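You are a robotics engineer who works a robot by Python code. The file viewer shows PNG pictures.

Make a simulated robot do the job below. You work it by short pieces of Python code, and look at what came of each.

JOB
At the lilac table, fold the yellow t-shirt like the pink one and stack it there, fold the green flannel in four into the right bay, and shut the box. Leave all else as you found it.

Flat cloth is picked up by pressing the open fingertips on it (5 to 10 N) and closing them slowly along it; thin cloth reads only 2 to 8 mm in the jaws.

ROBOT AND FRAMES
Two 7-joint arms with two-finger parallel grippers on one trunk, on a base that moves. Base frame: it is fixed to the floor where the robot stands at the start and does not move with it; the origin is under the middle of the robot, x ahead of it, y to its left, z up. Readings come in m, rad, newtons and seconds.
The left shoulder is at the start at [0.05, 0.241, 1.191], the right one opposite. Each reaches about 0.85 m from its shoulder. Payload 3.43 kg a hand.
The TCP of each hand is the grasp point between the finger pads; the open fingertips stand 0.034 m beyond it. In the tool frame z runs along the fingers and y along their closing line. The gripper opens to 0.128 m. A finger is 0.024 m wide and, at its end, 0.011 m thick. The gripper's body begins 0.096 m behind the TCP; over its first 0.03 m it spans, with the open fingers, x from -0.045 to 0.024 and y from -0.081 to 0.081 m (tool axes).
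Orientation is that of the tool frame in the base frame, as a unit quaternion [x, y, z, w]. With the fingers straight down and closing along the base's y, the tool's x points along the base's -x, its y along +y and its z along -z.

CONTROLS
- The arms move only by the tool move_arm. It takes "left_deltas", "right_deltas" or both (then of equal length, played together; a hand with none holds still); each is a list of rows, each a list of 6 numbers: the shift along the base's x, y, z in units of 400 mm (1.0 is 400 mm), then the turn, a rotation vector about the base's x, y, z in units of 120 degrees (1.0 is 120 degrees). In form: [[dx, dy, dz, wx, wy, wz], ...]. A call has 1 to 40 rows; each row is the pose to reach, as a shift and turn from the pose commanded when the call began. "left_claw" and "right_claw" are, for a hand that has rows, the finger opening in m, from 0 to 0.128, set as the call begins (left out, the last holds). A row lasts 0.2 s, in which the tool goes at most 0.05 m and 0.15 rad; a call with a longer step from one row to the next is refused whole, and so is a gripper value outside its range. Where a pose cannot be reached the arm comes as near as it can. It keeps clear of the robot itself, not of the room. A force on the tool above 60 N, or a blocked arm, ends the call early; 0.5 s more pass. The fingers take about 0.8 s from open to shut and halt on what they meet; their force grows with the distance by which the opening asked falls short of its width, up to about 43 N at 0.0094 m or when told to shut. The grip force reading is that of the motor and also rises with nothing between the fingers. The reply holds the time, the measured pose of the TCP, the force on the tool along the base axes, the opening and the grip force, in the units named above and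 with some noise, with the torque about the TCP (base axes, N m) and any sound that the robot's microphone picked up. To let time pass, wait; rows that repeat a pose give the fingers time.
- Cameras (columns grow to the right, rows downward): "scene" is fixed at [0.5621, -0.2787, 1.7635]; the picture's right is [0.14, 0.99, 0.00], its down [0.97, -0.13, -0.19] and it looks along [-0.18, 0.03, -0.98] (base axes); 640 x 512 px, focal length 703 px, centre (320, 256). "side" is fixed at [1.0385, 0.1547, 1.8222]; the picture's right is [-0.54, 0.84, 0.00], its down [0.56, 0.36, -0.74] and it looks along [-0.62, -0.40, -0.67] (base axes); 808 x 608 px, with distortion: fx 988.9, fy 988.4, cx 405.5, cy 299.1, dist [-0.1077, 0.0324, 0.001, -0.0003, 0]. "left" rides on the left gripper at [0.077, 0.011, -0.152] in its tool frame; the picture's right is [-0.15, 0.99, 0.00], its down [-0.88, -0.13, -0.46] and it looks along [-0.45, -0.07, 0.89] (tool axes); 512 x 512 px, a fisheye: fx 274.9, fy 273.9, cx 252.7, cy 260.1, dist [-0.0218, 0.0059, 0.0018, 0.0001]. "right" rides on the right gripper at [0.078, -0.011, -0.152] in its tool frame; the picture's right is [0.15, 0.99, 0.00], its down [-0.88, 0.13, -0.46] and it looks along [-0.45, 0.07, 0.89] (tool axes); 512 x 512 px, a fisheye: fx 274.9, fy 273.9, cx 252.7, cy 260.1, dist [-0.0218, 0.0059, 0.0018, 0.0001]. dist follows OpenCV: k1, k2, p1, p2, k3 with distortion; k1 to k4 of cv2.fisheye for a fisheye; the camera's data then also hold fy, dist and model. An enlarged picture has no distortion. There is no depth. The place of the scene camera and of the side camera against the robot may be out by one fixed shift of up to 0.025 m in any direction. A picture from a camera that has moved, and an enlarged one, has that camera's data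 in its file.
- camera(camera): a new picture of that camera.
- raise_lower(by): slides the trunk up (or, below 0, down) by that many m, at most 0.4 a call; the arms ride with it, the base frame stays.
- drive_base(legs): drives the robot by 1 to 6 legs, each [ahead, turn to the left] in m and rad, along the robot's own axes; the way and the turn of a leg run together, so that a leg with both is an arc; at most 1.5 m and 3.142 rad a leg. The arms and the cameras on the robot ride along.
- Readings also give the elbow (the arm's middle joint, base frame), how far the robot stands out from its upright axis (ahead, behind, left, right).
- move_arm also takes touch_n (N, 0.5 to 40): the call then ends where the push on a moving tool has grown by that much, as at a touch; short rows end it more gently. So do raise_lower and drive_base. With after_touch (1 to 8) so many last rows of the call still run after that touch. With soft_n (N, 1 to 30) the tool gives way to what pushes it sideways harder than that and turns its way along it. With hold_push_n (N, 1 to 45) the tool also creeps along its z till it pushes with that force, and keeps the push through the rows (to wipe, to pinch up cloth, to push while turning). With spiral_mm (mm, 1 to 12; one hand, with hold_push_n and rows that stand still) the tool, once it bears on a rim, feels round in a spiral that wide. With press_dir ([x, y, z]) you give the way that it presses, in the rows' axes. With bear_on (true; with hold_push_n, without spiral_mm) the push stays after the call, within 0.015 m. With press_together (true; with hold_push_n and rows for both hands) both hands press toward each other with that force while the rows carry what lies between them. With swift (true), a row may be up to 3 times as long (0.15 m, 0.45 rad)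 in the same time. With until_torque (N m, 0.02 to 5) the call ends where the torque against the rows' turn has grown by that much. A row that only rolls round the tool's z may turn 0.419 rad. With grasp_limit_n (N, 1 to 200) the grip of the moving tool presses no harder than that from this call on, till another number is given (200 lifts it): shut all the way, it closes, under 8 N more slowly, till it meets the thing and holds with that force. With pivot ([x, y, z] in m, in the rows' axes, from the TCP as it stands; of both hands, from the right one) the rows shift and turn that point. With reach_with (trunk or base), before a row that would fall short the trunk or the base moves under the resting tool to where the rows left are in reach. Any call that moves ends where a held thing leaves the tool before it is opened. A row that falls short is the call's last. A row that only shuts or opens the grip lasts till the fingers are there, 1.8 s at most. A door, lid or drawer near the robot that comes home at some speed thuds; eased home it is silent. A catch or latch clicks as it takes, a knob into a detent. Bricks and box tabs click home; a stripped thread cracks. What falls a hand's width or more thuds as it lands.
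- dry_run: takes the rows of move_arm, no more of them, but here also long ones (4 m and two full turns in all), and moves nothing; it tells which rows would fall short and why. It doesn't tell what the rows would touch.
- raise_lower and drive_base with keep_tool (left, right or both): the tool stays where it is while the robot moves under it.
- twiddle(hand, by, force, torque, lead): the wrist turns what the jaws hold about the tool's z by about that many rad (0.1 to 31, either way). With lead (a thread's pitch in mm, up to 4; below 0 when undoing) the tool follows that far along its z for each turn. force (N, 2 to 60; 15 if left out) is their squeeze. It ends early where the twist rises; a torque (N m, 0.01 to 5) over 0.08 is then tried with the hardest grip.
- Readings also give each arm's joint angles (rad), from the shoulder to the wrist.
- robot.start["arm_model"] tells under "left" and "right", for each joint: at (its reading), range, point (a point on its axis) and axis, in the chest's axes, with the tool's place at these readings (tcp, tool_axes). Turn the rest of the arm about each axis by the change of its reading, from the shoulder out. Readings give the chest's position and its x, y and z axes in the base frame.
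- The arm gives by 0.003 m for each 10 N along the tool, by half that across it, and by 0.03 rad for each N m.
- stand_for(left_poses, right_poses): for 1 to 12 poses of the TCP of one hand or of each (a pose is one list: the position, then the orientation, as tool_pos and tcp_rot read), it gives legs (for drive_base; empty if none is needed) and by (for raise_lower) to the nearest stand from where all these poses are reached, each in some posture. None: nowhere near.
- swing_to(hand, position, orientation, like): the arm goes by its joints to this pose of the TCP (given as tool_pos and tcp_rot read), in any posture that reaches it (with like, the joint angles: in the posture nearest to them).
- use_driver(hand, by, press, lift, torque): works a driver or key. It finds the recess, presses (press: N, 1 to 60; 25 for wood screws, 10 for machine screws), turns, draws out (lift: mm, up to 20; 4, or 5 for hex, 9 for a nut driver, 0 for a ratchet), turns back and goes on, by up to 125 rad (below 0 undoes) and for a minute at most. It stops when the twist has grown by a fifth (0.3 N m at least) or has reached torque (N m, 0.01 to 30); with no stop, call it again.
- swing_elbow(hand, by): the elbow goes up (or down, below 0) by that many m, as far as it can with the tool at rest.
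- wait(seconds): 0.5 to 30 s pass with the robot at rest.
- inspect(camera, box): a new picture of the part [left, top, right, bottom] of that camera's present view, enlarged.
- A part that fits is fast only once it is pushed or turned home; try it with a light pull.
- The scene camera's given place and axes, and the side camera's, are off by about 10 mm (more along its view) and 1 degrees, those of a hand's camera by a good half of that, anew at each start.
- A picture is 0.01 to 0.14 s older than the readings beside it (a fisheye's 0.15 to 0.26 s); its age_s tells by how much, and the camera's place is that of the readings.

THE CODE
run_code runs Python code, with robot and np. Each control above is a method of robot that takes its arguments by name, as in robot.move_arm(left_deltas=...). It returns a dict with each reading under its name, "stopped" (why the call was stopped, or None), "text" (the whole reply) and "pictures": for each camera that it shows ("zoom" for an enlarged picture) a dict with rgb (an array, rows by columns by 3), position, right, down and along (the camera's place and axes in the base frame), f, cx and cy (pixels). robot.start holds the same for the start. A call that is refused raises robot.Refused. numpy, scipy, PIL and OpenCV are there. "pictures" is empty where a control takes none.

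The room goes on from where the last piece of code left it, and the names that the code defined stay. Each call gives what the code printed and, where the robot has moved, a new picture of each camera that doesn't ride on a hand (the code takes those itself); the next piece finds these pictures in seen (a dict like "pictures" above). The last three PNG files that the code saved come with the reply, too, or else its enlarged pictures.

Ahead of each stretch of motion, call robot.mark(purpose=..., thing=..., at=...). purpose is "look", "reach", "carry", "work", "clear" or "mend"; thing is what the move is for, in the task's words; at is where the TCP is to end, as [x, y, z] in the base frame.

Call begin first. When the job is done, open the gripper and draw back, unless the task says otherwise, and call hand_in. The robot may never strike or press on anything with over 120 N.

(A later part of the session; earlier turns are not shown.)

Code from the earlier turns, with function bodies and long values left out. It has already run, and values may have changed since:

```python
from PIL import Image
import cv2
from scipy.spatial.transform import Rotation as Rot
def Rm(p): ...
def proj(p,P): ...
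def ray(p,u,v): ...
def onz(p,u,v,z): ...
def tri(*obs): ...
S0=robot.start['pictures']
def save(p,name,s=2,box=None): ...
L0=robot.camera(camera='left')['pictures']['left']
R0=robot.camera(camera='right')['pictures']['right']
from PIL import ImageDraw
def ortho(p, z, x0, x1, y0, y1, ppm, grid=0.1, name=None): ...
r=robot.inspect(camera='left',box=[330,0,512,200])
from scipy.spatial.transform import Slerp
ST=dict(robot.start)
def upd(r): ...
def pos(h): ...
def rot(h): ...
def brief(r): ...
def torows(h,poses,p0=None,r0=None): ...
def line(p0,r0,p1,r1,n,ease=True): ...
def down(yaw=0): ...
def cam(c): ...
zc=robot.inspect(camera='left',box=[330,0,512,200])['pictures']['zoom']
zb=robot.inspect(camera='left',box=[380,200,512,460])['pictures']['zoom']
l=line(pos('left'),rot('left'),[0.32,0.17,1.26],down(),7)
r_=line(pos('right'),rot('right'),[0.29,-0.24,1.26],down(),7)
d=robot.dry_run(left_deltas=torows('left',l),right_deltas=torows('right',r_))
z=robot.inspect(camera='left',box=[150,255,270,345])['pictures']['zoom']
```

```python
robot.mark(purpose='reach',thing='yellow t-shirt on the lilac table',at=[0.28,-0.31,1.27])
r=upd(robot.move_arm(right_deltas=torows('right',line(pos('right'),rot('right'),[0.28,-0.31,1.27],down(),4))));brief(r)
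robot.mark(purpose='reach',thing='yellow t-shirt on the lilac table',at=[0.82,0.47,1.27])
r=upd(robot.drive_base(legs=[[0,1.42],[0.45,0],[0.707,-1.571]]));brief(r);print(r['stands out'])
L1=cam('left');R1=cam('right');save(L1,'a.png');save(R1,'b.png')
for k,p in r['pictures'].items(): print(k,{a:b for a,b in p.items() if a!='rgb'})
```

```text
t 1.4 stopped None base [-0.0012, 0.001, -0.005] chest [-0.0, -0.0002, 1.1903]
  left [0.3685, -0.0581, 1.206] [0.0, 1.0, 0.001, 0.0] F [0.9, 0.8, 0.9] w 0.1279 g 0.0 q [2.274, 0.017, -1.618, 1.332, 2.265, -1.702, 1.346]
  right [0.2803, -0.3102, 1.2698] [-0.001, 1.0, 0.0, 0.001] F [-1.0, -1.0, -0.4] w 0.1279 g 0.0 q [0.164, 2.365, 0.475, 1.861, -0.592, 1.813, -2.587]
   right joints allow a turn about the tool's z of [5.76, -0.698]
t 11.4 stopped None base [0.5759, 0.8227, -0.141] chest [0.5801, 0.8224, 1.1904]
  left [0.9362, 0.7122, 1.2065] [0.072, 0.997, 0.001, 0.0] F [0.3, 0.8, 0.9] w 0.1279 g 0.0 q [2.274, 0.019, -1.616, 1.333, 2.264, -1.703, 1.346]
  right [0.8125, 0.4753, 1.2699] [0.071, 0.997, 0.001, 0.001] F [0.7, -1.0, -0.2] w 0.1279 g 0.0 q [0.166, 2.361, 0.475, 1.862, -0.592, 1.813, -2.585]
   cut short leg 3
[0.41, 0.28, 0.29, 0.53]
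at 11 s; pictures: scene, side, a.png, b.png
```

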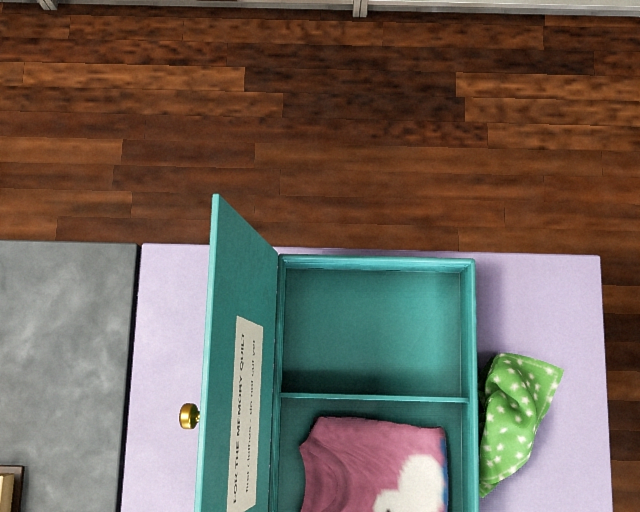

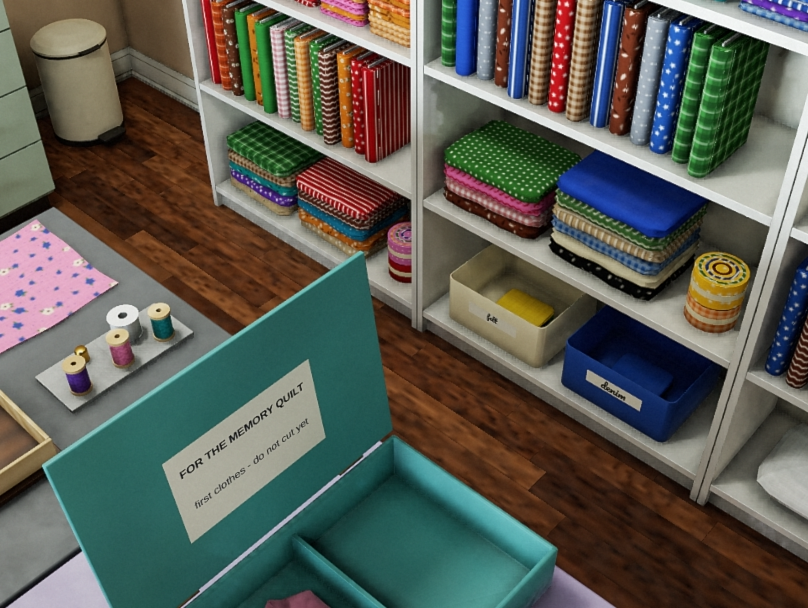

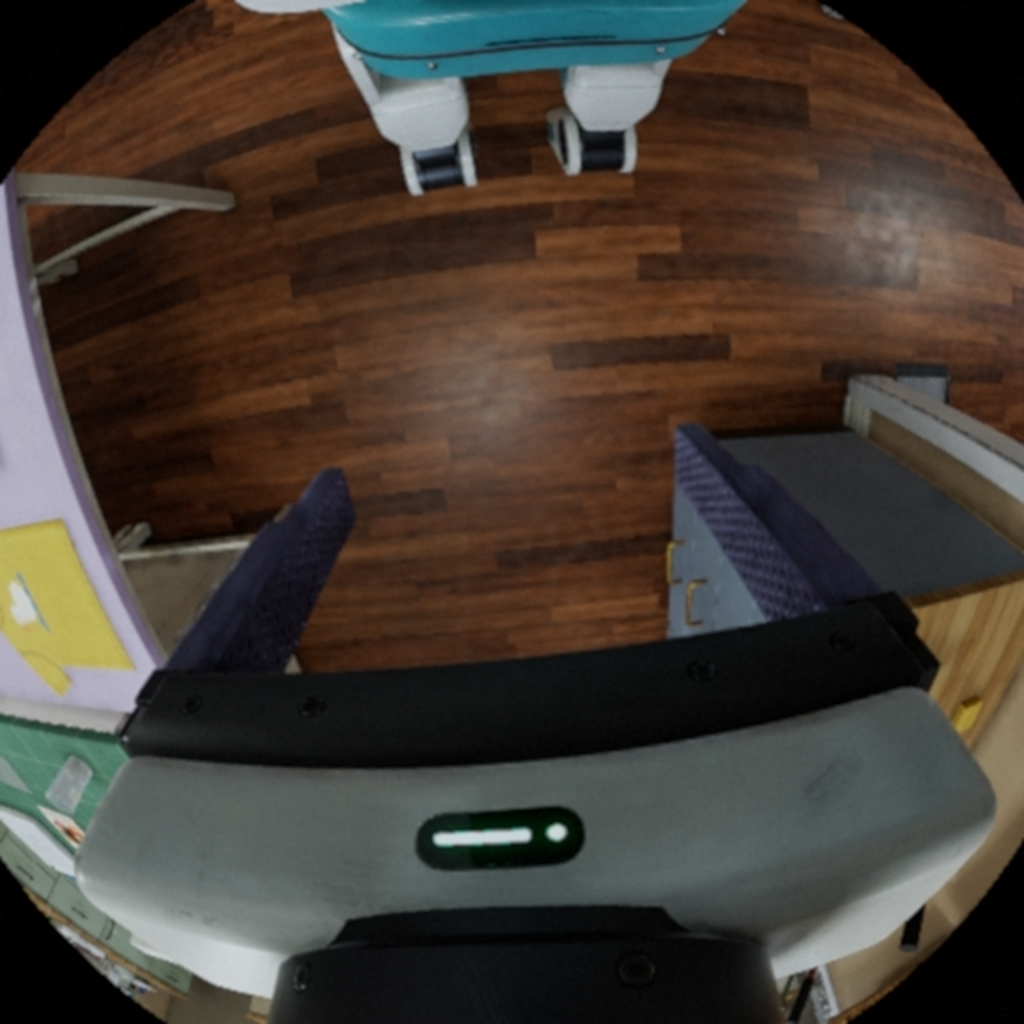

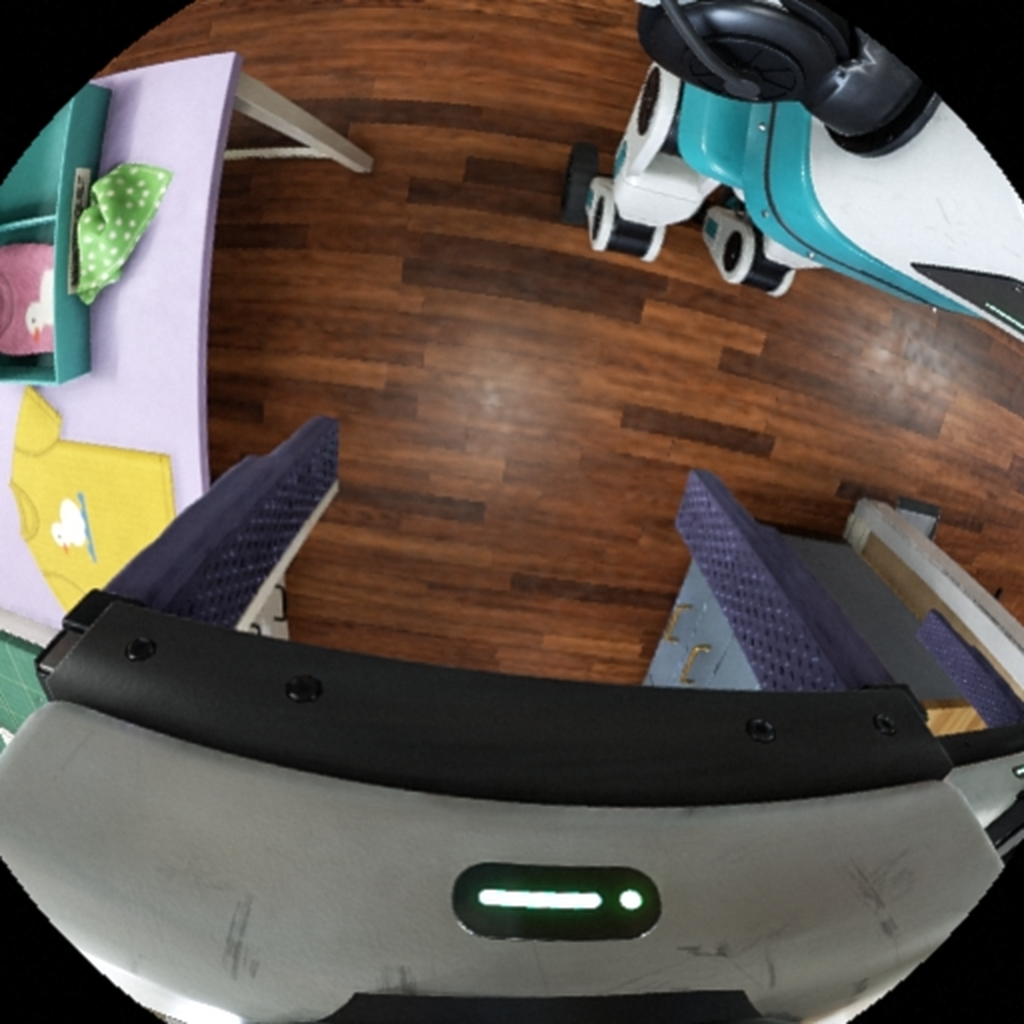

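```python
print(r['text'])
z1=robot.inspect(camera='right',box=[0,10,140,330])['pictures']['zoom'];save(z1,'a.png',2)
z2=robot.inspect(camera='left',box=[0,220,140,400])['pictures']['zoom'];save(z2,'b.png',2)
print({a:b for a,b in z1.items() if a!='rgb'},{a:b for a,b in z2.items() if a!='rgb'})
print('corner',tri((R1,234/2,53/2),(L0,697/2,367/2),(R0,862/2,546/2)))
print('flannel tip',tri((R1,172/2,174/2),(L0,628/2,502/2)))
print('hem',tri((R1,169/2,455/2),(L1,62/2,519/2)))
ortho(R1,0.78,0.3,1.8,-0.7,0.4,700,0.1,'c.png')
```

```text
t: 11.4
left_tool_pos: [0.9362, 0.7122, 1.2065]
left_tcp_rot: [0.072, 0.997, 0.001, 0.0]
left_force: [0.3, 0.8, 0.9]
left_wrist_torque: [-0.03, 0.03, -0.32]
left_width: 0.1279
left_grasp_force: 0.0
left_joint angles: [2.274, 0.019, -1.616, 1.333, 2.264, -1.703, 1.346]
left_elbow: [0.897, 1.005, 1.39]
right_tool_pos: [0.8125, 0.4753, 1.2699]
right_tcp_rot: [0.071, 0.997, 0.001, 0.001]
right_force: [0.7, -1.0, -0.2]
right_wrist_torque: [0.17, 0.14, 0.01]
right_width: 0.1279
right_grasp_force: 0.0
right_joint angles: [0.166, 2.361, 0.475, 1.862, -0.592, 1.813, -2.585]
right_elbow: [0.545, 0.37, 1.417]
trunk travel left (down, up): [-0.362, 0.039]
robot x, y, heading: [0.5759, 0.8227, -0.141]
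stands out: [0.41, 0.28, 0.29, 0.53]
chest position: [0.5801, 0.8224, 1.1904]
chest axes: [[0.9895, -0.1442, 0.0003], [0.1442, 0.9895, -0.0002], [-0.0003, 0.0002, 1.0]]
cut short: leg 3
{'position': array([0.7348, 0.475 , 1.4219]), 'right': array([-0.0042,  1.    ,  0.0026]), 'down': array([0.889 , 0.0025, 0.4578]), 'along': array([ 0.4578,  0.0043, -0.889 ]), 'f': 202.2, 'cx': 433.3, 'cy': 433.3, 'age_s': 0.242} {'position': array([0.8613, 0.7347, 1.3594]), 'right': array([0.2865, 0.9581, 0.0019]), 'down': array([ 0.8525, -0.2559,  0.4558]), 'along': array([ 0.4372, -0.129 , -0.8901]), 'f': 447.0, 'cx': 708.4, 'cy': 107.4, 'age_s': 0.225}
corner (array([0.4256, 0.1506, 0.7979]), [0.0044, 0.008, 0.008])
flannel tip (array([0.5765, 0.0586, 0.7872]), [0.0019, 0.0019])
hem (array([0.9462, 0.0236, 0.8092]), [0.0054, 0.0054])
at 11 s; pictures: a.png, b.png, c.png
```

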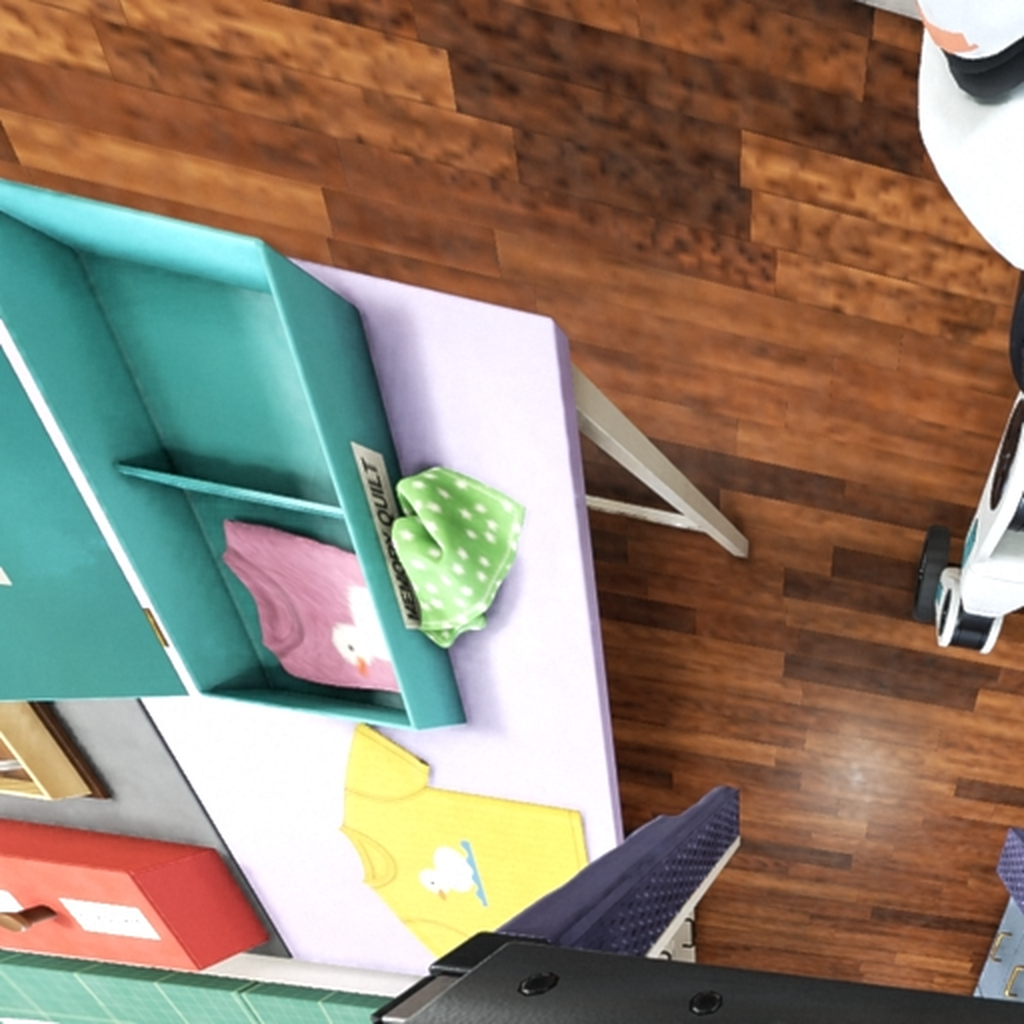

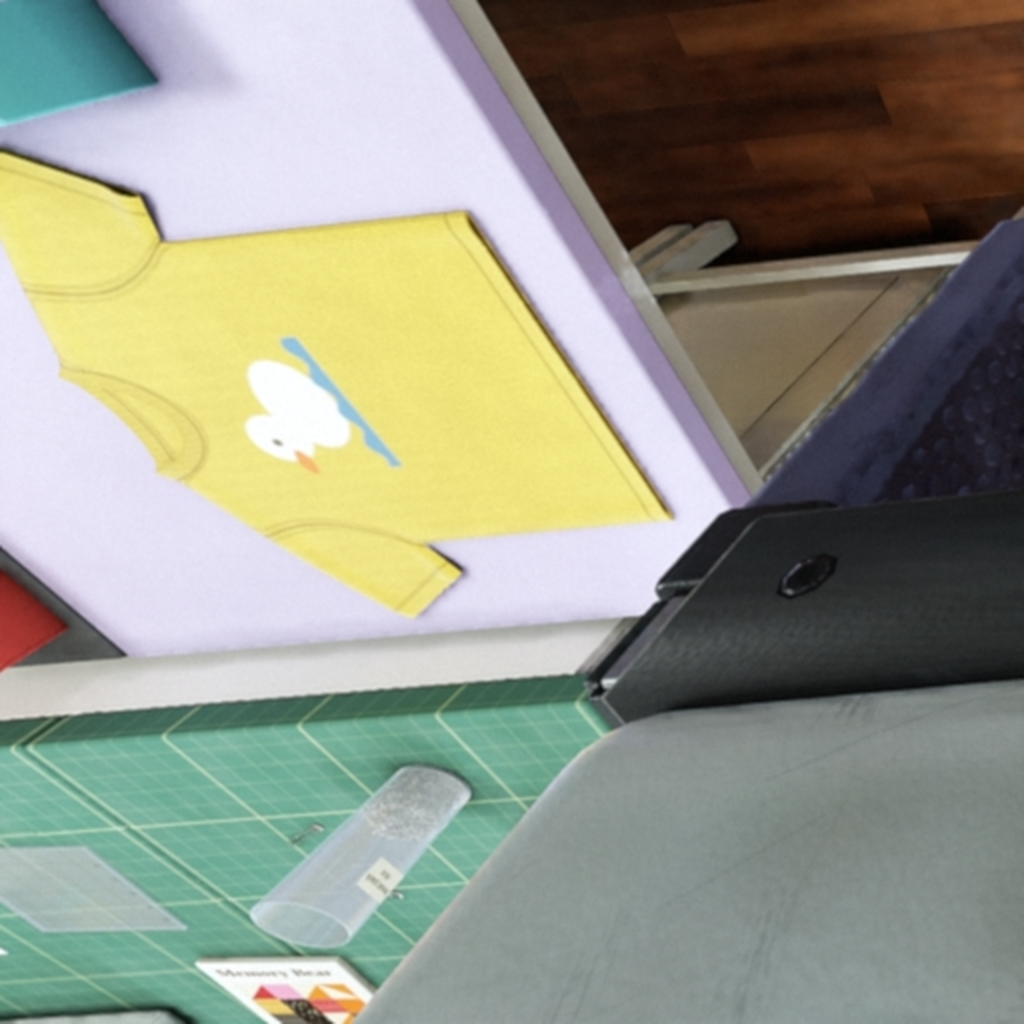

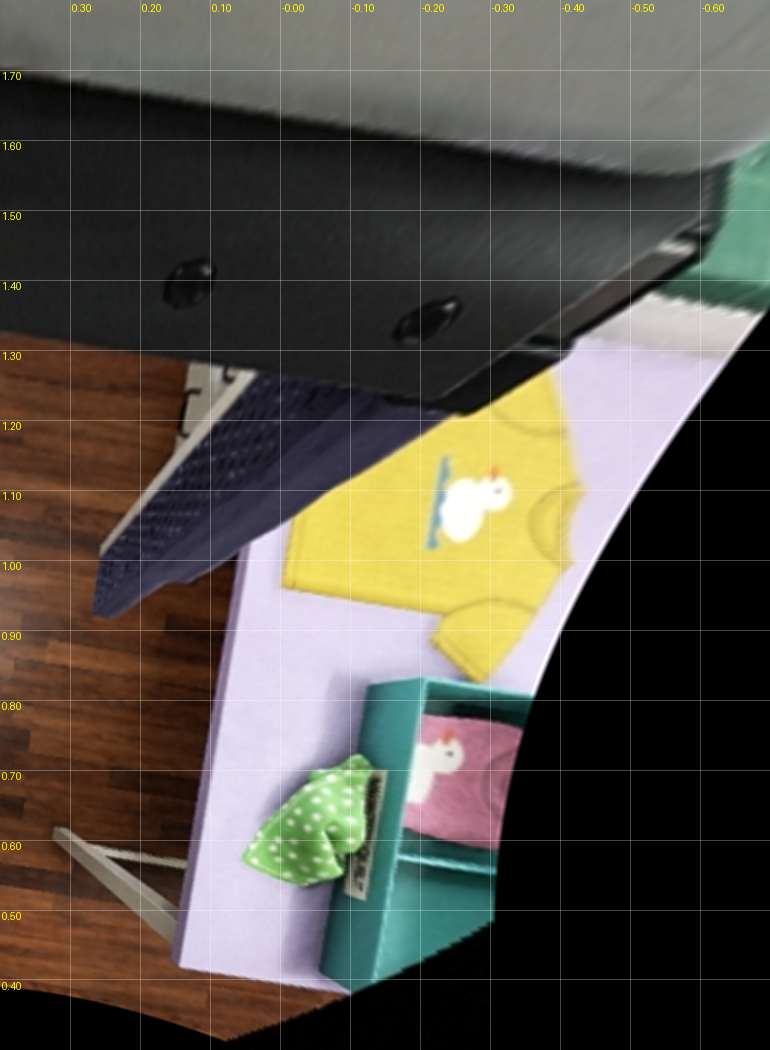

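```python
z3=robot.inspect(camera='right',box=[90,210,200,330])['pictures']['zoom'];save(z3,'a.png',2)
z4=robot.inspect(camera='left',box=[40,230,190,350])['pictures']['zoom'];save(z4,'b.png',2)
for z in (0.78,0.79,0.80):
    print(z,'R edge',onz(z1,553/2,318/2,z),onz(z1,605/2,835/2,z),'L edge',onz(z2,412/2,0,z),onz(z2,730/2,508/2,z))
    print('  hem',onz(z1,582/2,810/2,z),onz(z2,467/2,212/2,z),onz(z2,673/2,518/2,z))
    print('  end',onz(z2,122/2,656/2,z),onz(z2,630/2,617/2,z),onz(z1,291/2,958/2,z))
print(tri((z1,582/2,810/2),(z2,467/2,212/2)),tri((z1,431/2,786/2),(z2,162/2,241/2)),tri((z1,466/2,722/2),(z2,158/2,81/2)))
print(tri((z1,553/2,318/2),(L0,697/2,367/2)))
```

```text
0.78 R edge [0.4186 0.1462 0.78  ] [1.0057 0.0296 0.78  ] L edge [0.8095 0.0728 0.78  ] [ 1.2491 -0.0062  0.78  ]
  hem [0.9609 0.0046 0.78  ] [ 0.9457 -0.0085  0.78  ] [ 1.2449 -0.0615  0.78  ]
  end [ 1.2456 -0.6905  0.78  ] [ 1.341  -0.1827  0.78  ] [ 1.2754 -0.6787  0.78  ]
0.79 R edge [0.4235 0.1513 0.79  ] [1.0015 0.0366 0.79  ] L edge [0.8103 0.0842 0.79  ] [1.2424 0.0065 0.79  ]
  hem [0.9574 0.0119 0.79  ] [0.9442 0.0044 0.79  ] [ 1.2382 -0.0478  0.79  ]
  end [ 1.2389 -0.6659  0.79  ] [ 1.3328 -0.1669  0.79  ] [ 1.267  -0.6607  0.79  ]
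0.8 R edge [0.4284 0.1564 0.8   ] [0.9973 0.0435 0.8   ] L edge [0.8112 0.0957 0.8   ] [1.2357 0.0193 0.8   ]
  hem [0.9538 0.0192 0.8   ] [0.9428 0.0172 0.8   ] [ 1.2316 -0.034   0.8   ]
  end [ 1.2323 -0.6413  0.8   ] [ 1.3245 -0.1511  0.8   ] [ 1.2586 -0.6427  0.8   ]
(array([0.9441, 0.0338, 0.816 ]), [0.0042, 0.0042]) (array([ 0.9024, -0.1707,  0.826 ]), [0.0056, 0.0056]) (array([ 0.8127, -0.0904,  0.8126]), [0.006, 0.006])
(array([0.4235, 0.148 , 0.7864]), [0.0023, 0.0023])
at 11 s; pictures: a.png, b.png
```

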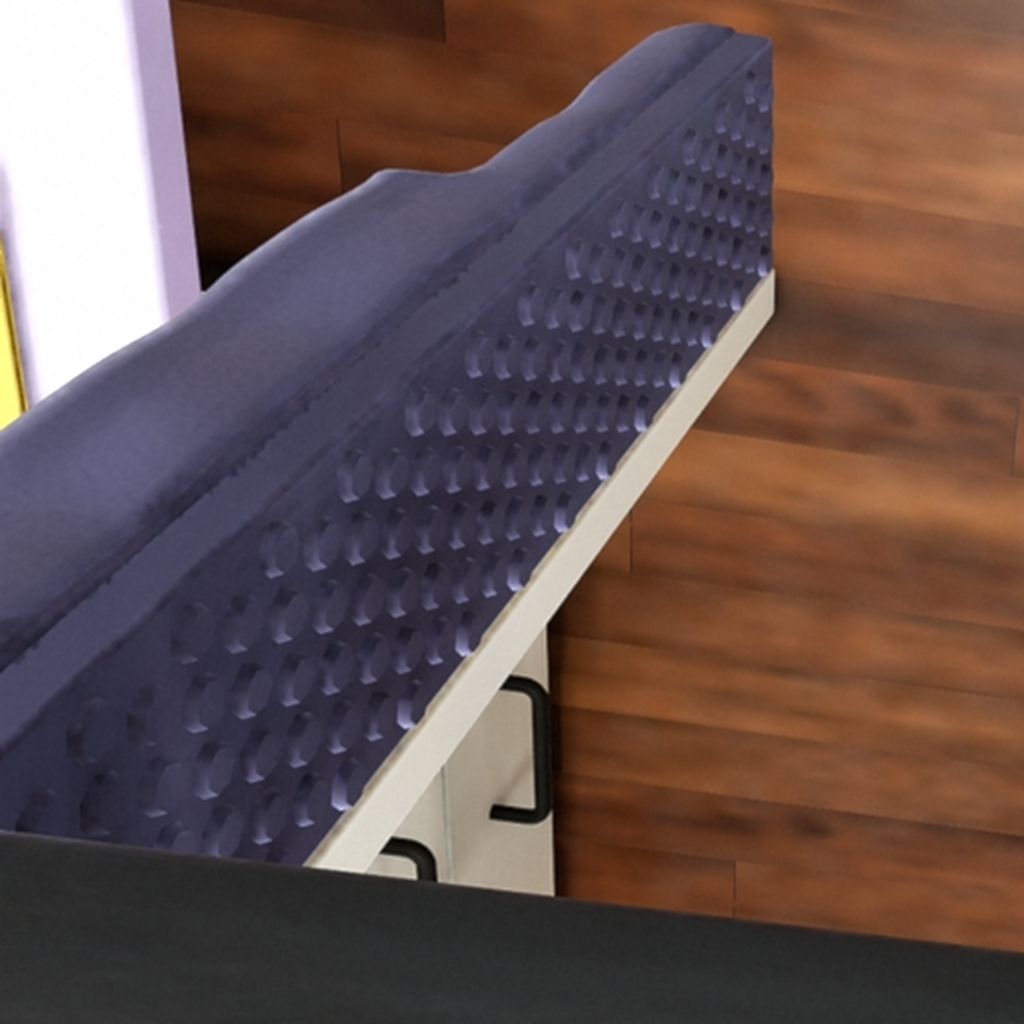

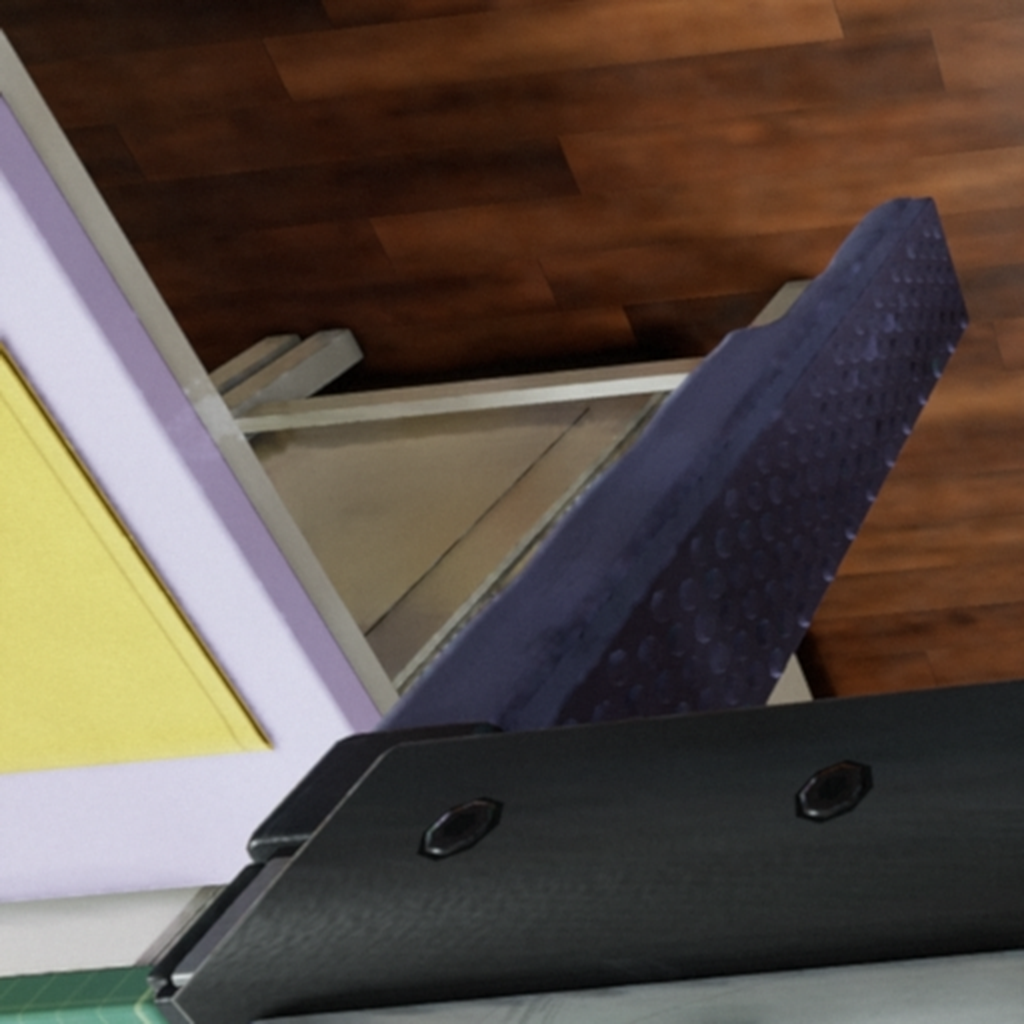

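```python
print(tri((S0['side'],646,327),(L0,432/2,64/2),(S0['scene'],433,24)))
print(tri((S0['side'],766,374),(L0,661/2,48/2),(S0['scene'],557,9)))
for z in (0.75,0.8,0.85): print(z,onz(L0,540/2,73/2,z),onz(L0,420/2,77/2,z),onz(L0,660/2,62/2,z))
YAW=np.radians(-100.0);C0=np.array([0.4235,0.150,0])
RW=Rot.from_euler('z',YAW)
def B(p): return RW.apply(np.array(p,float))+C0      # table frame -> base frame
def W(p): return RW.inv().apply(np.array(p,float)-C0)
def baseW():
    x,y,h=ST['robot x, y, heading'];return np.r_[W([x,y,0])[:2],np.degrees((h-YAW+np.pi)%(2*np.pi)-np.pi)]
def simlegs(legs,s=None):
    x,y,h=baseW() if s is None else s;h=np.radians(h);out=[]
    for d,a in legs:
        if abs(a)<1e-6: x+=d*np.cos(h);y+=d*np.sin(h)
        else: x+=d/a*(np.sin(h+a)-np.sin(h));y-=d/a*(np.cos(h+a)-np.cos(h));h+=a
        out.append((round(x,3),round(y,3),round(np.degrees(h),1)))
    return out
print(baseW(),simlegs([[0,1.42],[0.45,0],[0.707,-1.571]],np.r_[W([-0.0012,0.001,0])[:2],100-0.29]))
print(simlegs([[0.23,0],[0.642,-1.604]]))
# arm model
AM=robot.start['arm_model']
def fk(h,q):
    m=AM[h];R=np.eye(3);t=np.zeros(3);pts=[];axs=[]
    for i in range(7):
        a=np.array(m['axis'][i]);a=a/np.linalg.norm(a);p=np.array(m['point'][i])
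        pts.append(R@p+t);axs.append(R@a)
        Ri=cv2.Rodrigues(a*(q[i]-m['at'][i]))[0]
        t=R@(p-Ri@p)+t;R=R@Ri
    return R@np.array(m['tcp'])+t,R@np.array(m['tool_axes']).T,np.array(pts),np.array(axs)
for h in('left','right'):
    p,R,_,_=fk(h,ST[h+'_joint angles']);Cx=np.array(ST['chest axes']);print(Cx.T@p+ST['chest position'],pos(h))
```

```text
(array([ 0.1393, -0.0769,  0.9769]), [0.0061, 0.0053, 0.0105])
(array([0.1447, 0.0762, 0.9852]), [0.0059, 0.0065, 0.012])
0.75 [0.0743 0.0237 0.75  ] [ 0.0574 -0.1034  0.75  ] [0.0652 0.1588 0.75  ]
0.8 [0.0921 0.0179 0.8   ] [ 0.0766 -0.0987  0.8   ] [0.0837 0.1419 0.8   ]
0.85 [0.1099 0.0121 0.85  ] [ 0.0958 -0.0941  0.85  ] [0.1023 0.125  0.85  ]
[-0.6889  0.0333 91.9213] [(np.float64(0.22), np.float64(-0.392), np.float64(181.1)), (np.float64(-0.229), np.float64(-0.401), np.float64(181.1)), (np.float64(-0.688), np.float64(0.041), np.float64(91.1))]
[(np.float64(-0.697), np.float64(0.263), np.float64(91.9)), (np.float64(-0.297), np.float64(0.677), np.float64(0.0))]
[0.9364 0.7124 1.2065] [0.9362 0.7122 1.2065]
[0.8126 0.4755 1.2702] [0.8125 0.4753 1.2699]
at 11 s; pictures: none, as the robot has not moved
```

```python
robot.mark(purpose='reach',thing='yellow t-shirt',at=list(map(float,B([0.09,0.63,1.21]))))
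r=upd(robot.drive_base(legs=[[0.23,0],[0.642,-1.604]]));brief(r);print(baseW())
def zoom(c,box): return robot.inspect(camera=c,box=box)['pictures']['zoom']
def orthoW(p,z,x0,x1,y0,y1,ppm,grid=0.05,name=None):
    q=dict(p);q['position']=W(p['position'])
    for k in('right','down','along'): q[k]=RW.inv().apply(np.array(p[k],float))
    return ortho(q,z,x0,x1,y0,y1,ppm,grid,name)
L2=cam('left');R2=cam('right');save(L2,'a.png');save(R2,'b.png')
```

```text
t 17.3 stopped None base [1.1339, 0.3199, -1.764] chest [1.1345, 0.3211, 1.1904]
  left [1.0086, -0.0298, 1.2064] [0.771, 0.637, 0.001, 0.001] F [0.9, -2.4, 1.0] w 0.1279 g 0.0 q [2.274, 0.017, -1.614, 1.332, 2.264, -1.703, 1.346]
  right [0.7777, 0.1039, 1.2698] [0.771, 0.637, 0.0, 0.001] F [-0.8, 1.1, 1.2] w 0.1279 g 0.1 q [0.164, 2.361, 0.476, 1.861, -0.592, 1.813, -2.585]
   cut short leg 2
[-0.2907  0.6701 -1.0698]
at 17 s; pictures: scene, side, a.png, b.png
```

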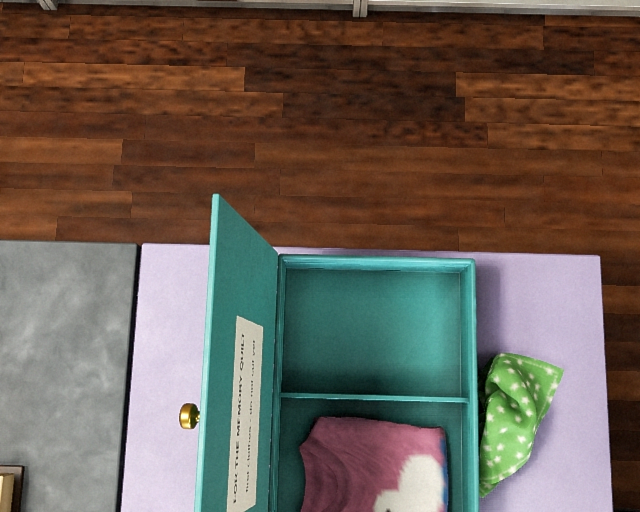

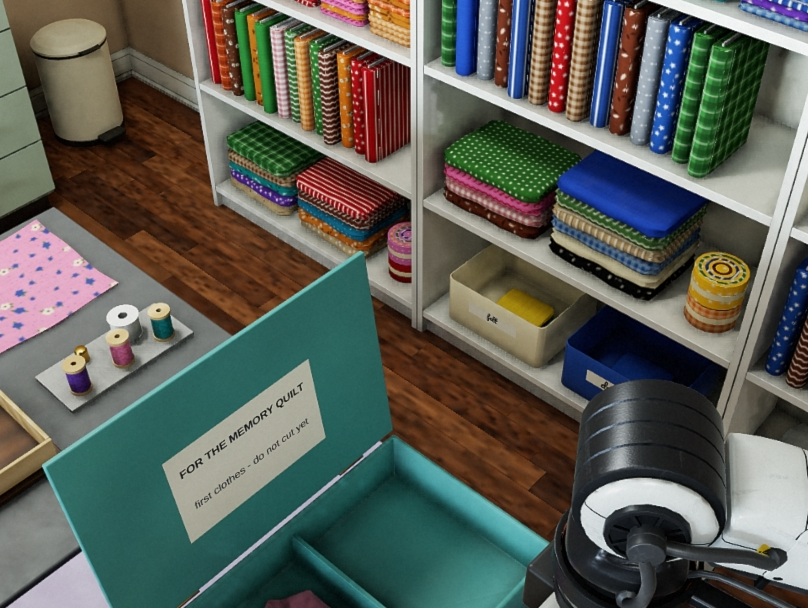

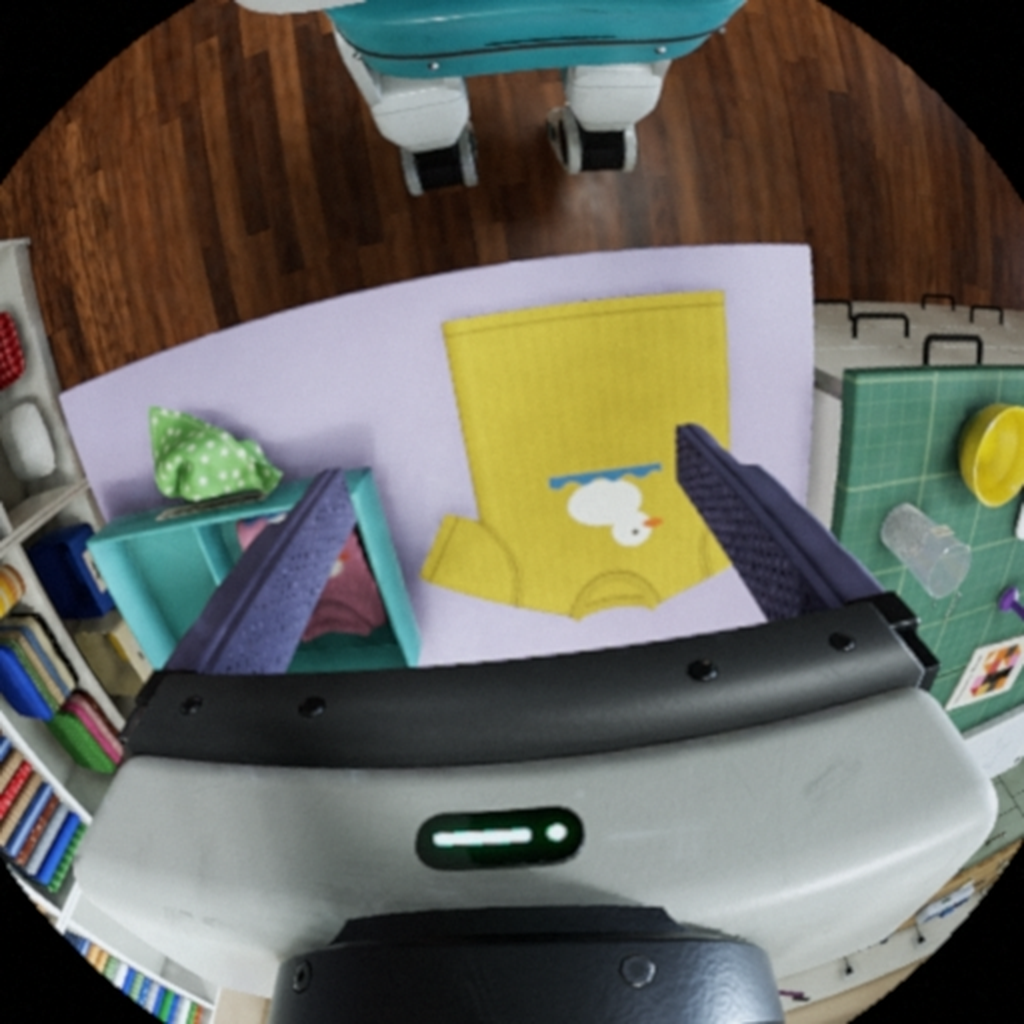

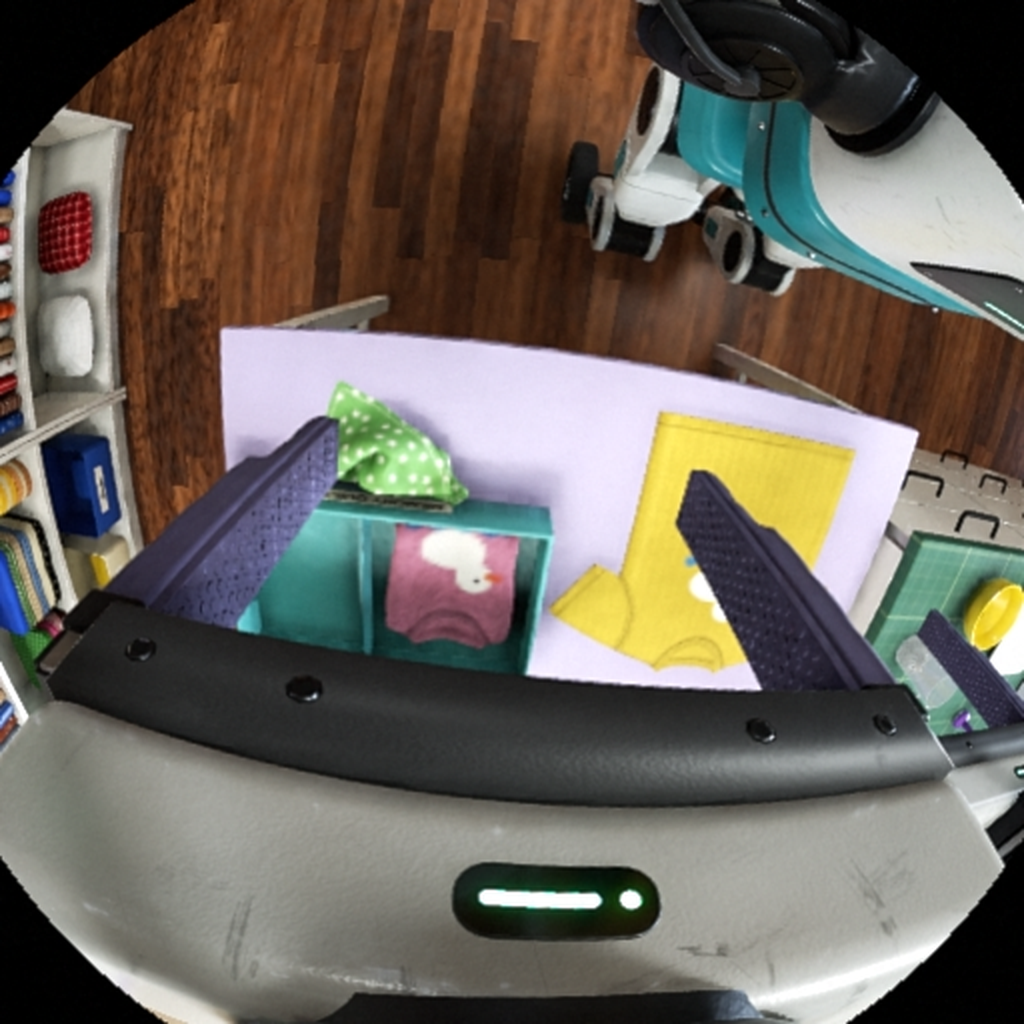

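```python
ZL2=zoom('left',[190,115,410,335]);ZR2=zoom('right',[260,180,460,380]);ZR2b=zoom('right',[100,150,300,350]);ZL2b=zoom('left',[20,160,220,360])
save(ZL2,'a.png',2);save(ZR2,'b.png',2);save(ZR2b,'c.png',2)
```

```text
at 17 s; pictures: a.png, b.png, c.png
```

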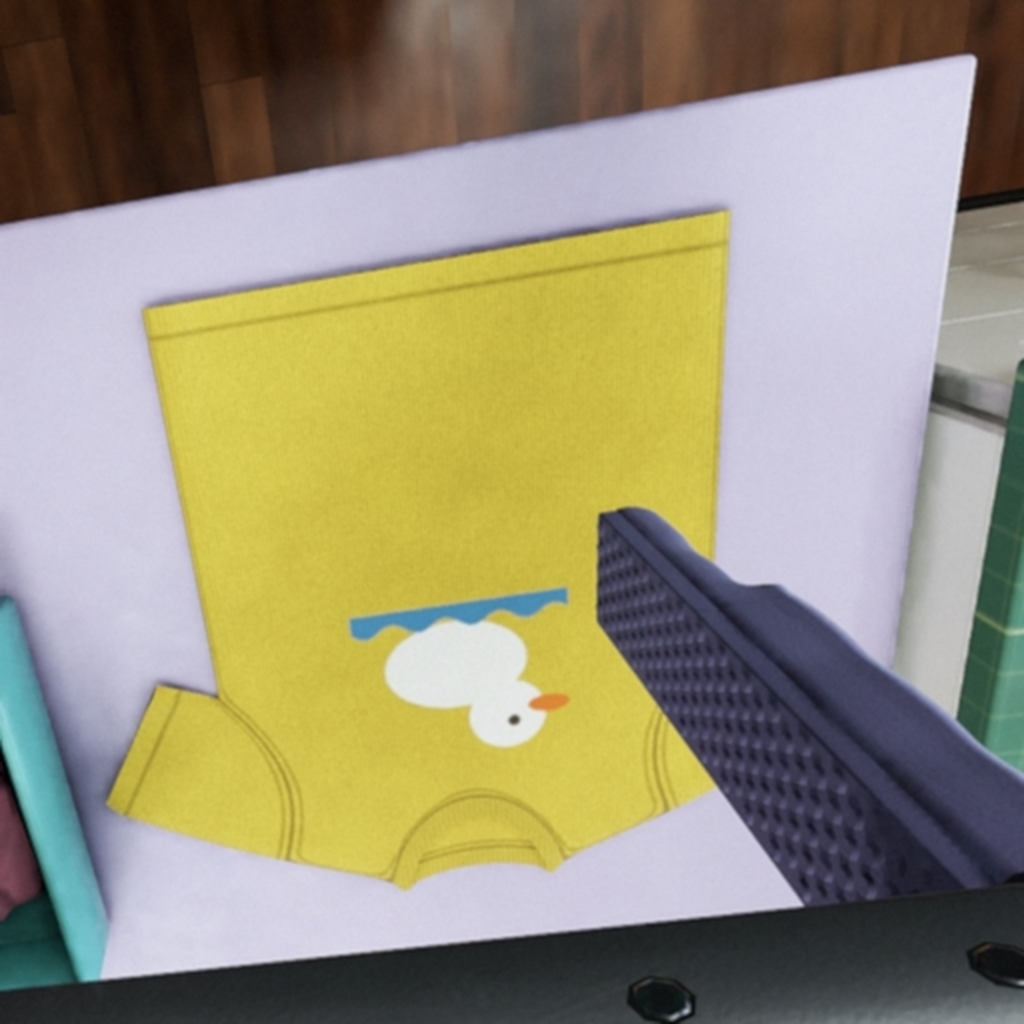

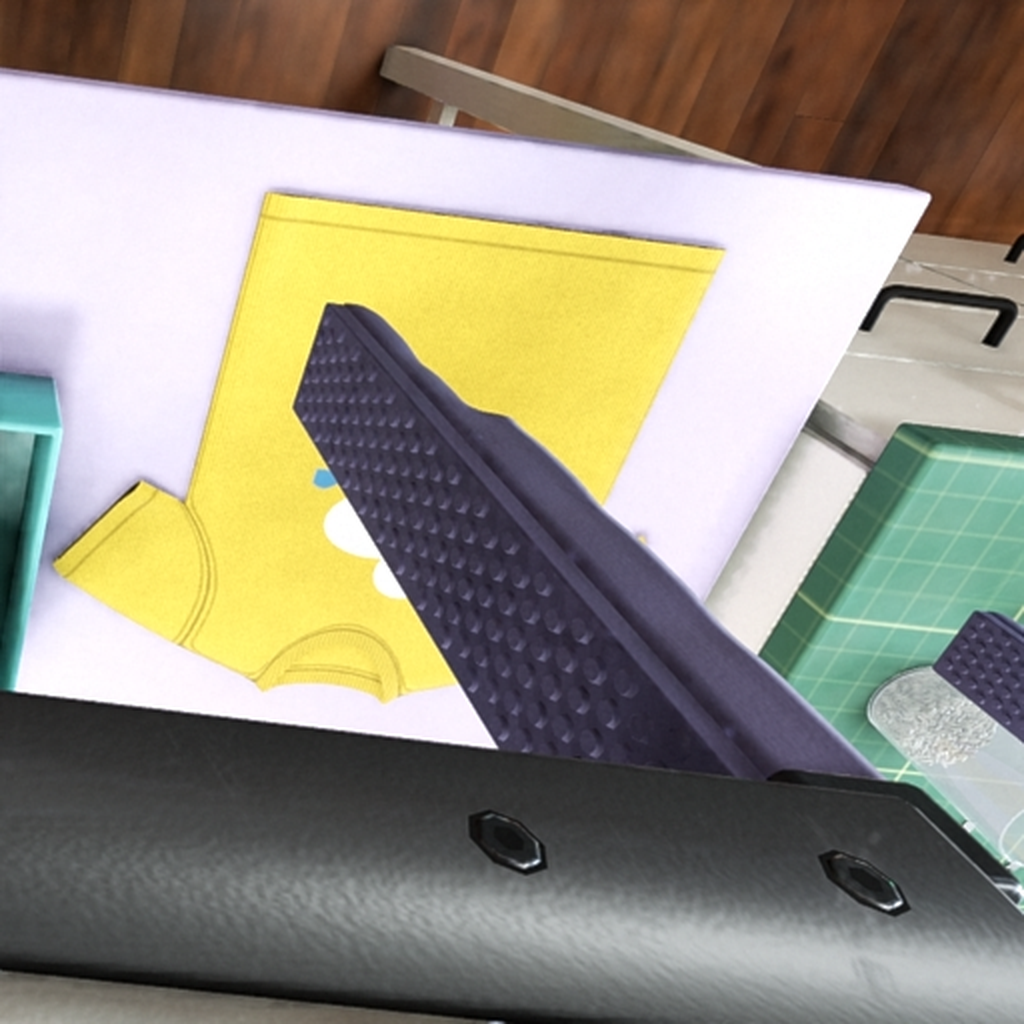

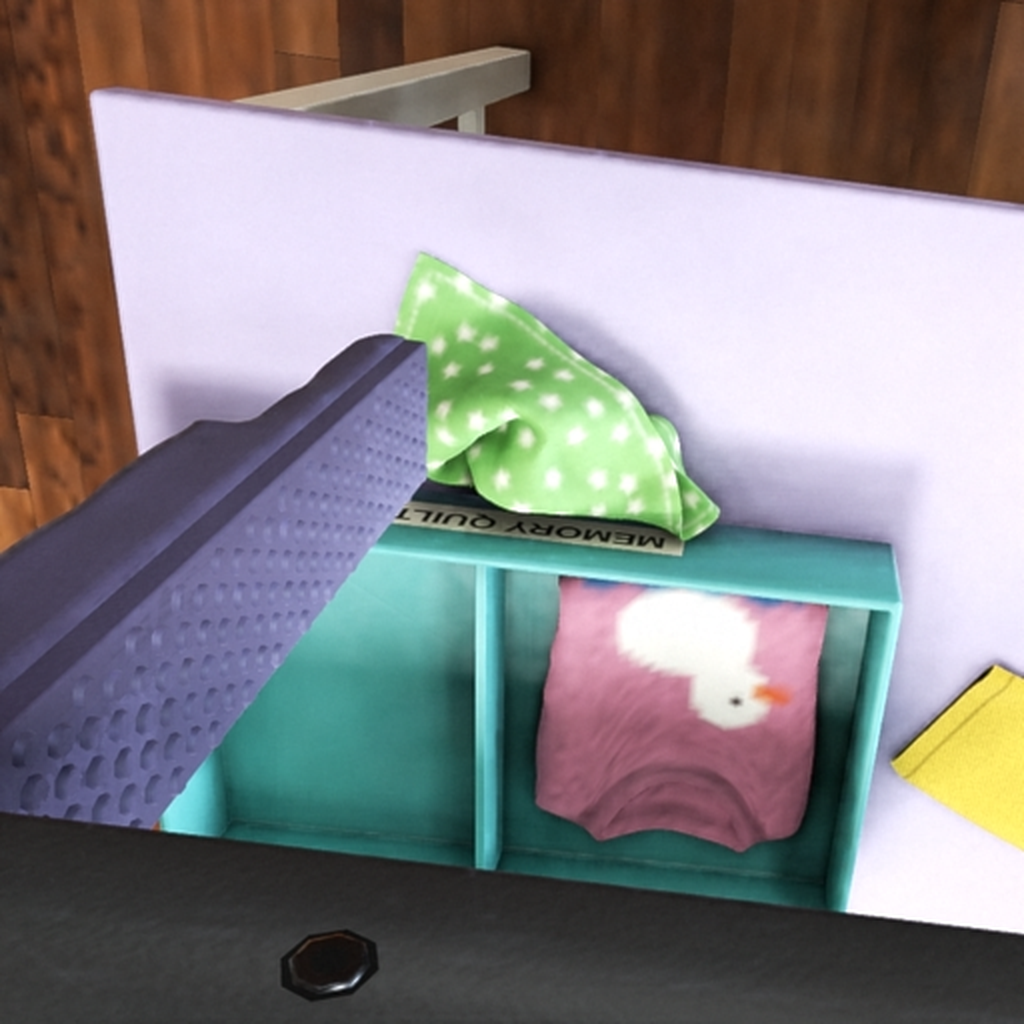

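```python
from scipy.optimize import least_squares
V={'ZL2':(ZL2,'left'),'ZR2':(ZR2,'right'),'ZR2b':(ZR2b,'right'),'z1':(z1,'right'),'z2':(z2,'left'),'L0':(L0,'left'),'R0':(R0,'right'),'L2':(L2,'left'),'R2':(R2,'right'),'R1':(R1,'right'),'sc':(S0['scene'],'scene'),'sd':(S0['side'],'side')}
OB={'hemR':dict(ZL2=(144,309),ZR2=(267,193),z1=(582,810),z2=(467,212)),
'hemL':dict(ZL2=(729,210),ZR2=(726,249),z2=(673,518)),
'armR':dict(ZL2=(218,695),ZR2=(186,500),z1=(431,786),z2=(162,241)),
'slR':dict(ZL2=(159,685),ZR2=(141,481),ZR2b=(996,666),z1=(429,767),z2=(141,196)),
'tipR':dict(ZL2=(107,803),ZR2=(53,567),ZR2b=(891,765),z1=(360,724)),
'colR':dict(ZL2=(406,890),ZR2=(263,690),z1=(340,829),z2=(58,376)),
'colL':dict(ZL2=(554,872),ZR2=(385,703),z1=(368,886),z2=(157,472)),
'eye':dict(ZL2=(514,719),z2=(277,442),z1=(432,884)),
'tFL':dict(ZL2=(976,55),ZR2=(932,193)),
'tFR':dict(ZR2b=(90,93),z1=(553,318),L0=(697,367),R0=(862,546),sc=(1200,511),L2=(60,397)),
'tBR':dict(sc=(285,488),L0=(143,368),R0=(365,375)),
'bFLt':dict(ZR2b=(902,603),ZR2=(62,430),z1=(416,728)),
'bFLb':dict(ZR2b=(893,544),ZR2=(54,378),z1=(466,722),z2=(158,81)),
'bFRt':dict(z1=(262,240),sc=(949,518),sd=(1114,1096),L0=(521,394),L2=(88,541)),
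'bBRt':dict(sc=(558,510),sd=(786,872),L0=(261,396),R0=(548,468)),
'peye':dict(ZR2b=(736,701),z1=(350,648),L0=(427,634)),
'fl':dict(ZR2b=(421,252),z1=(525,509),L0=(628,502),sc=(1126,740),L2=(150,406)),
'lid':dict(sc=(438,389),sd=(727,505),L0=(47,524))}
def corr(p,c,cal=None):
    cal=CAL if cal is None else cal
    w=cal[c][:3];t=cal[c][3:];M=Rm(p);M2=cv2.Rodrigues(np.array(w,float))[0].T@M
    q=dict(p);q['position']=np.array(p['position'])+t@M;q['right'],q['down'],q['along']=M2;return q
cams=['left','right','scene','side'];names=list(OB)
FT=[]
for h,vw,loc,uv in [('left','ZL2',(0.012,0.064,0.034),(599,514)),('left','ZL2',(-0.012,0.064,0.034),(597,620)),('left','L2',(-0.012,-0.064,0.034),(355,520)),
  ('right','ZR2',(0.012,0.064,0.034),(327,305)),('right','ZR2',(-0.012,0.064,0.034),(293,406)),('right','ZR2b',(0.012,-0.064,0.034),(426,343)),('right','ZR2b',(-0.012,-0.064,0.034),(428,478))]:
    FT.append((vw,pos(h)+rot(h).apply(loc),uv)); print(vw,proj(V[vw][0],FT[-1][1])[0]*2,uv)
X0=np.array([tri(*[(V[k][0],u/2,v/2) for k,(u,v) in OB[n].items()])[0] for n in names])
def res(x):
    cal={c:x[6*i:6*i+6] for i,c in enumerate(cams)};P=x[24:].reshape(-1,3);out=[]
    Vc={k:corr(p,c,cal) for k,(p,c) in V.items()}
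    for n,Pn in zip(names,P):
        for k,(u,v) in OB[n].items(): out+=list((proj(Vc[k],Pn)[0]-[u/2,v/2])/1.0)
    for k,Pn,(u,v) in FT: out+=list((proj(Vc[k],Pn)[0]-[u/2,v/2])/3)
    for c in cams: out+=list(cal[c][:3]/0.015)+list(cal[c][3:]/(0.006 if c in('left','right') else 0.02))
    zs=P[:8,2];out+=list((zs-zs.mean())/0.002);zt=P[[8,9,10,12],2];out+=list((zt-zt.mean())/0.001)
    return np.array(out)
sol=least_squares(res,np.r_[np.zeros(24),X0.ravel()],loss='soft_l1')
CAL={c:sol.x[6*i:6*i+6] for i,c in enumerate(cams)};print(CAL,np.sqrt(np.mean(sol.fun**2)),np.abs(sol.fun).max())
PT={n:W(P) for n,P in zip(names,sol.x[24:].reshape(-1,3))}
for n in PT: print(n,PT[n])
```

```text
ZL2 [593.3324 516.8607] (599, 514)
ZL2 [593.3817 632.6521] (597, 620)
L2 [349.649  529.2062] (355, 520)
ZR2 [292.2998 316.1933] (327, 305)
ZR2 [259.0661 420.3158] (293, 406)
ZR2b [414.8621 363.4904] (426, 343)
ZR2b [414.492  496.9625] (428, 478)
{'left': array([-0.0026,  0.0088, -0.0102, -0.0043,  0.0021, -0.0059]), 'right': array([ 0.0135, -0.0105, -0.0002, -0.0021,  0.0048,  0.0069]), 'scene': array([ 0.0186, -0.0059,  0.0029,  0.0074,  0.0055, -0.0168]), 'side': array([-0.003 , -0.0047, -0.0026, -0.0021, -0.0043, -0.0126])} 0.5906563547602913 2.7919491445854305
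hemR [0.0503 0.5457 0.7969]
hemL [0.0475 0.8458 0.7975]
armR [0.2792 0.5455 0.7978]
slR [0.2676 0.5105 0.7979]
tipR [0.3491 0.4595 0.7979]
colR [0.4482 0.6484 0.7976]
colL [0.4483 0.7504 0.7967]
eye [0.324  0.7281 0.7983]
tFL [-0.0031  0.9592  0.7952]
tFR [0.0056 0.0002 0.7953]
tBR [0.6597 0.0055 0.7951]
bFLt [0.1962 0.4345 0.8697]
bFLb [0.1963 0.4343 0.7957]
bFRt [0.1994 0.0265 0.8695]
bBRt [0.4586 0.0278 0.8578]
peye [0.3009 0.3549 0.8192]
fl [0.0628 0.1632 0.7954]
lid [0.4964 0.0311 1.1421]
at 17 s; pictures: none, as the robot has not moved
```

```python
TZ=0.795
orthoW(corr(ZR2b,'right'),0.817,0.1,0.55,0.0,0.5,2000,0.02,'a.png')
orthoW(corr(S0['scene'],'scene'),0.817,0.0,0.55,0.0,0.5,1800,0.02,'b.png')
orthoW(corr(ZL2,'left'),0.797,0.0,0.5,0.42,0.98,1800,0.02,'c.png')
```

```text
at 17 s; pictures: a.png, b.png, c.png
```

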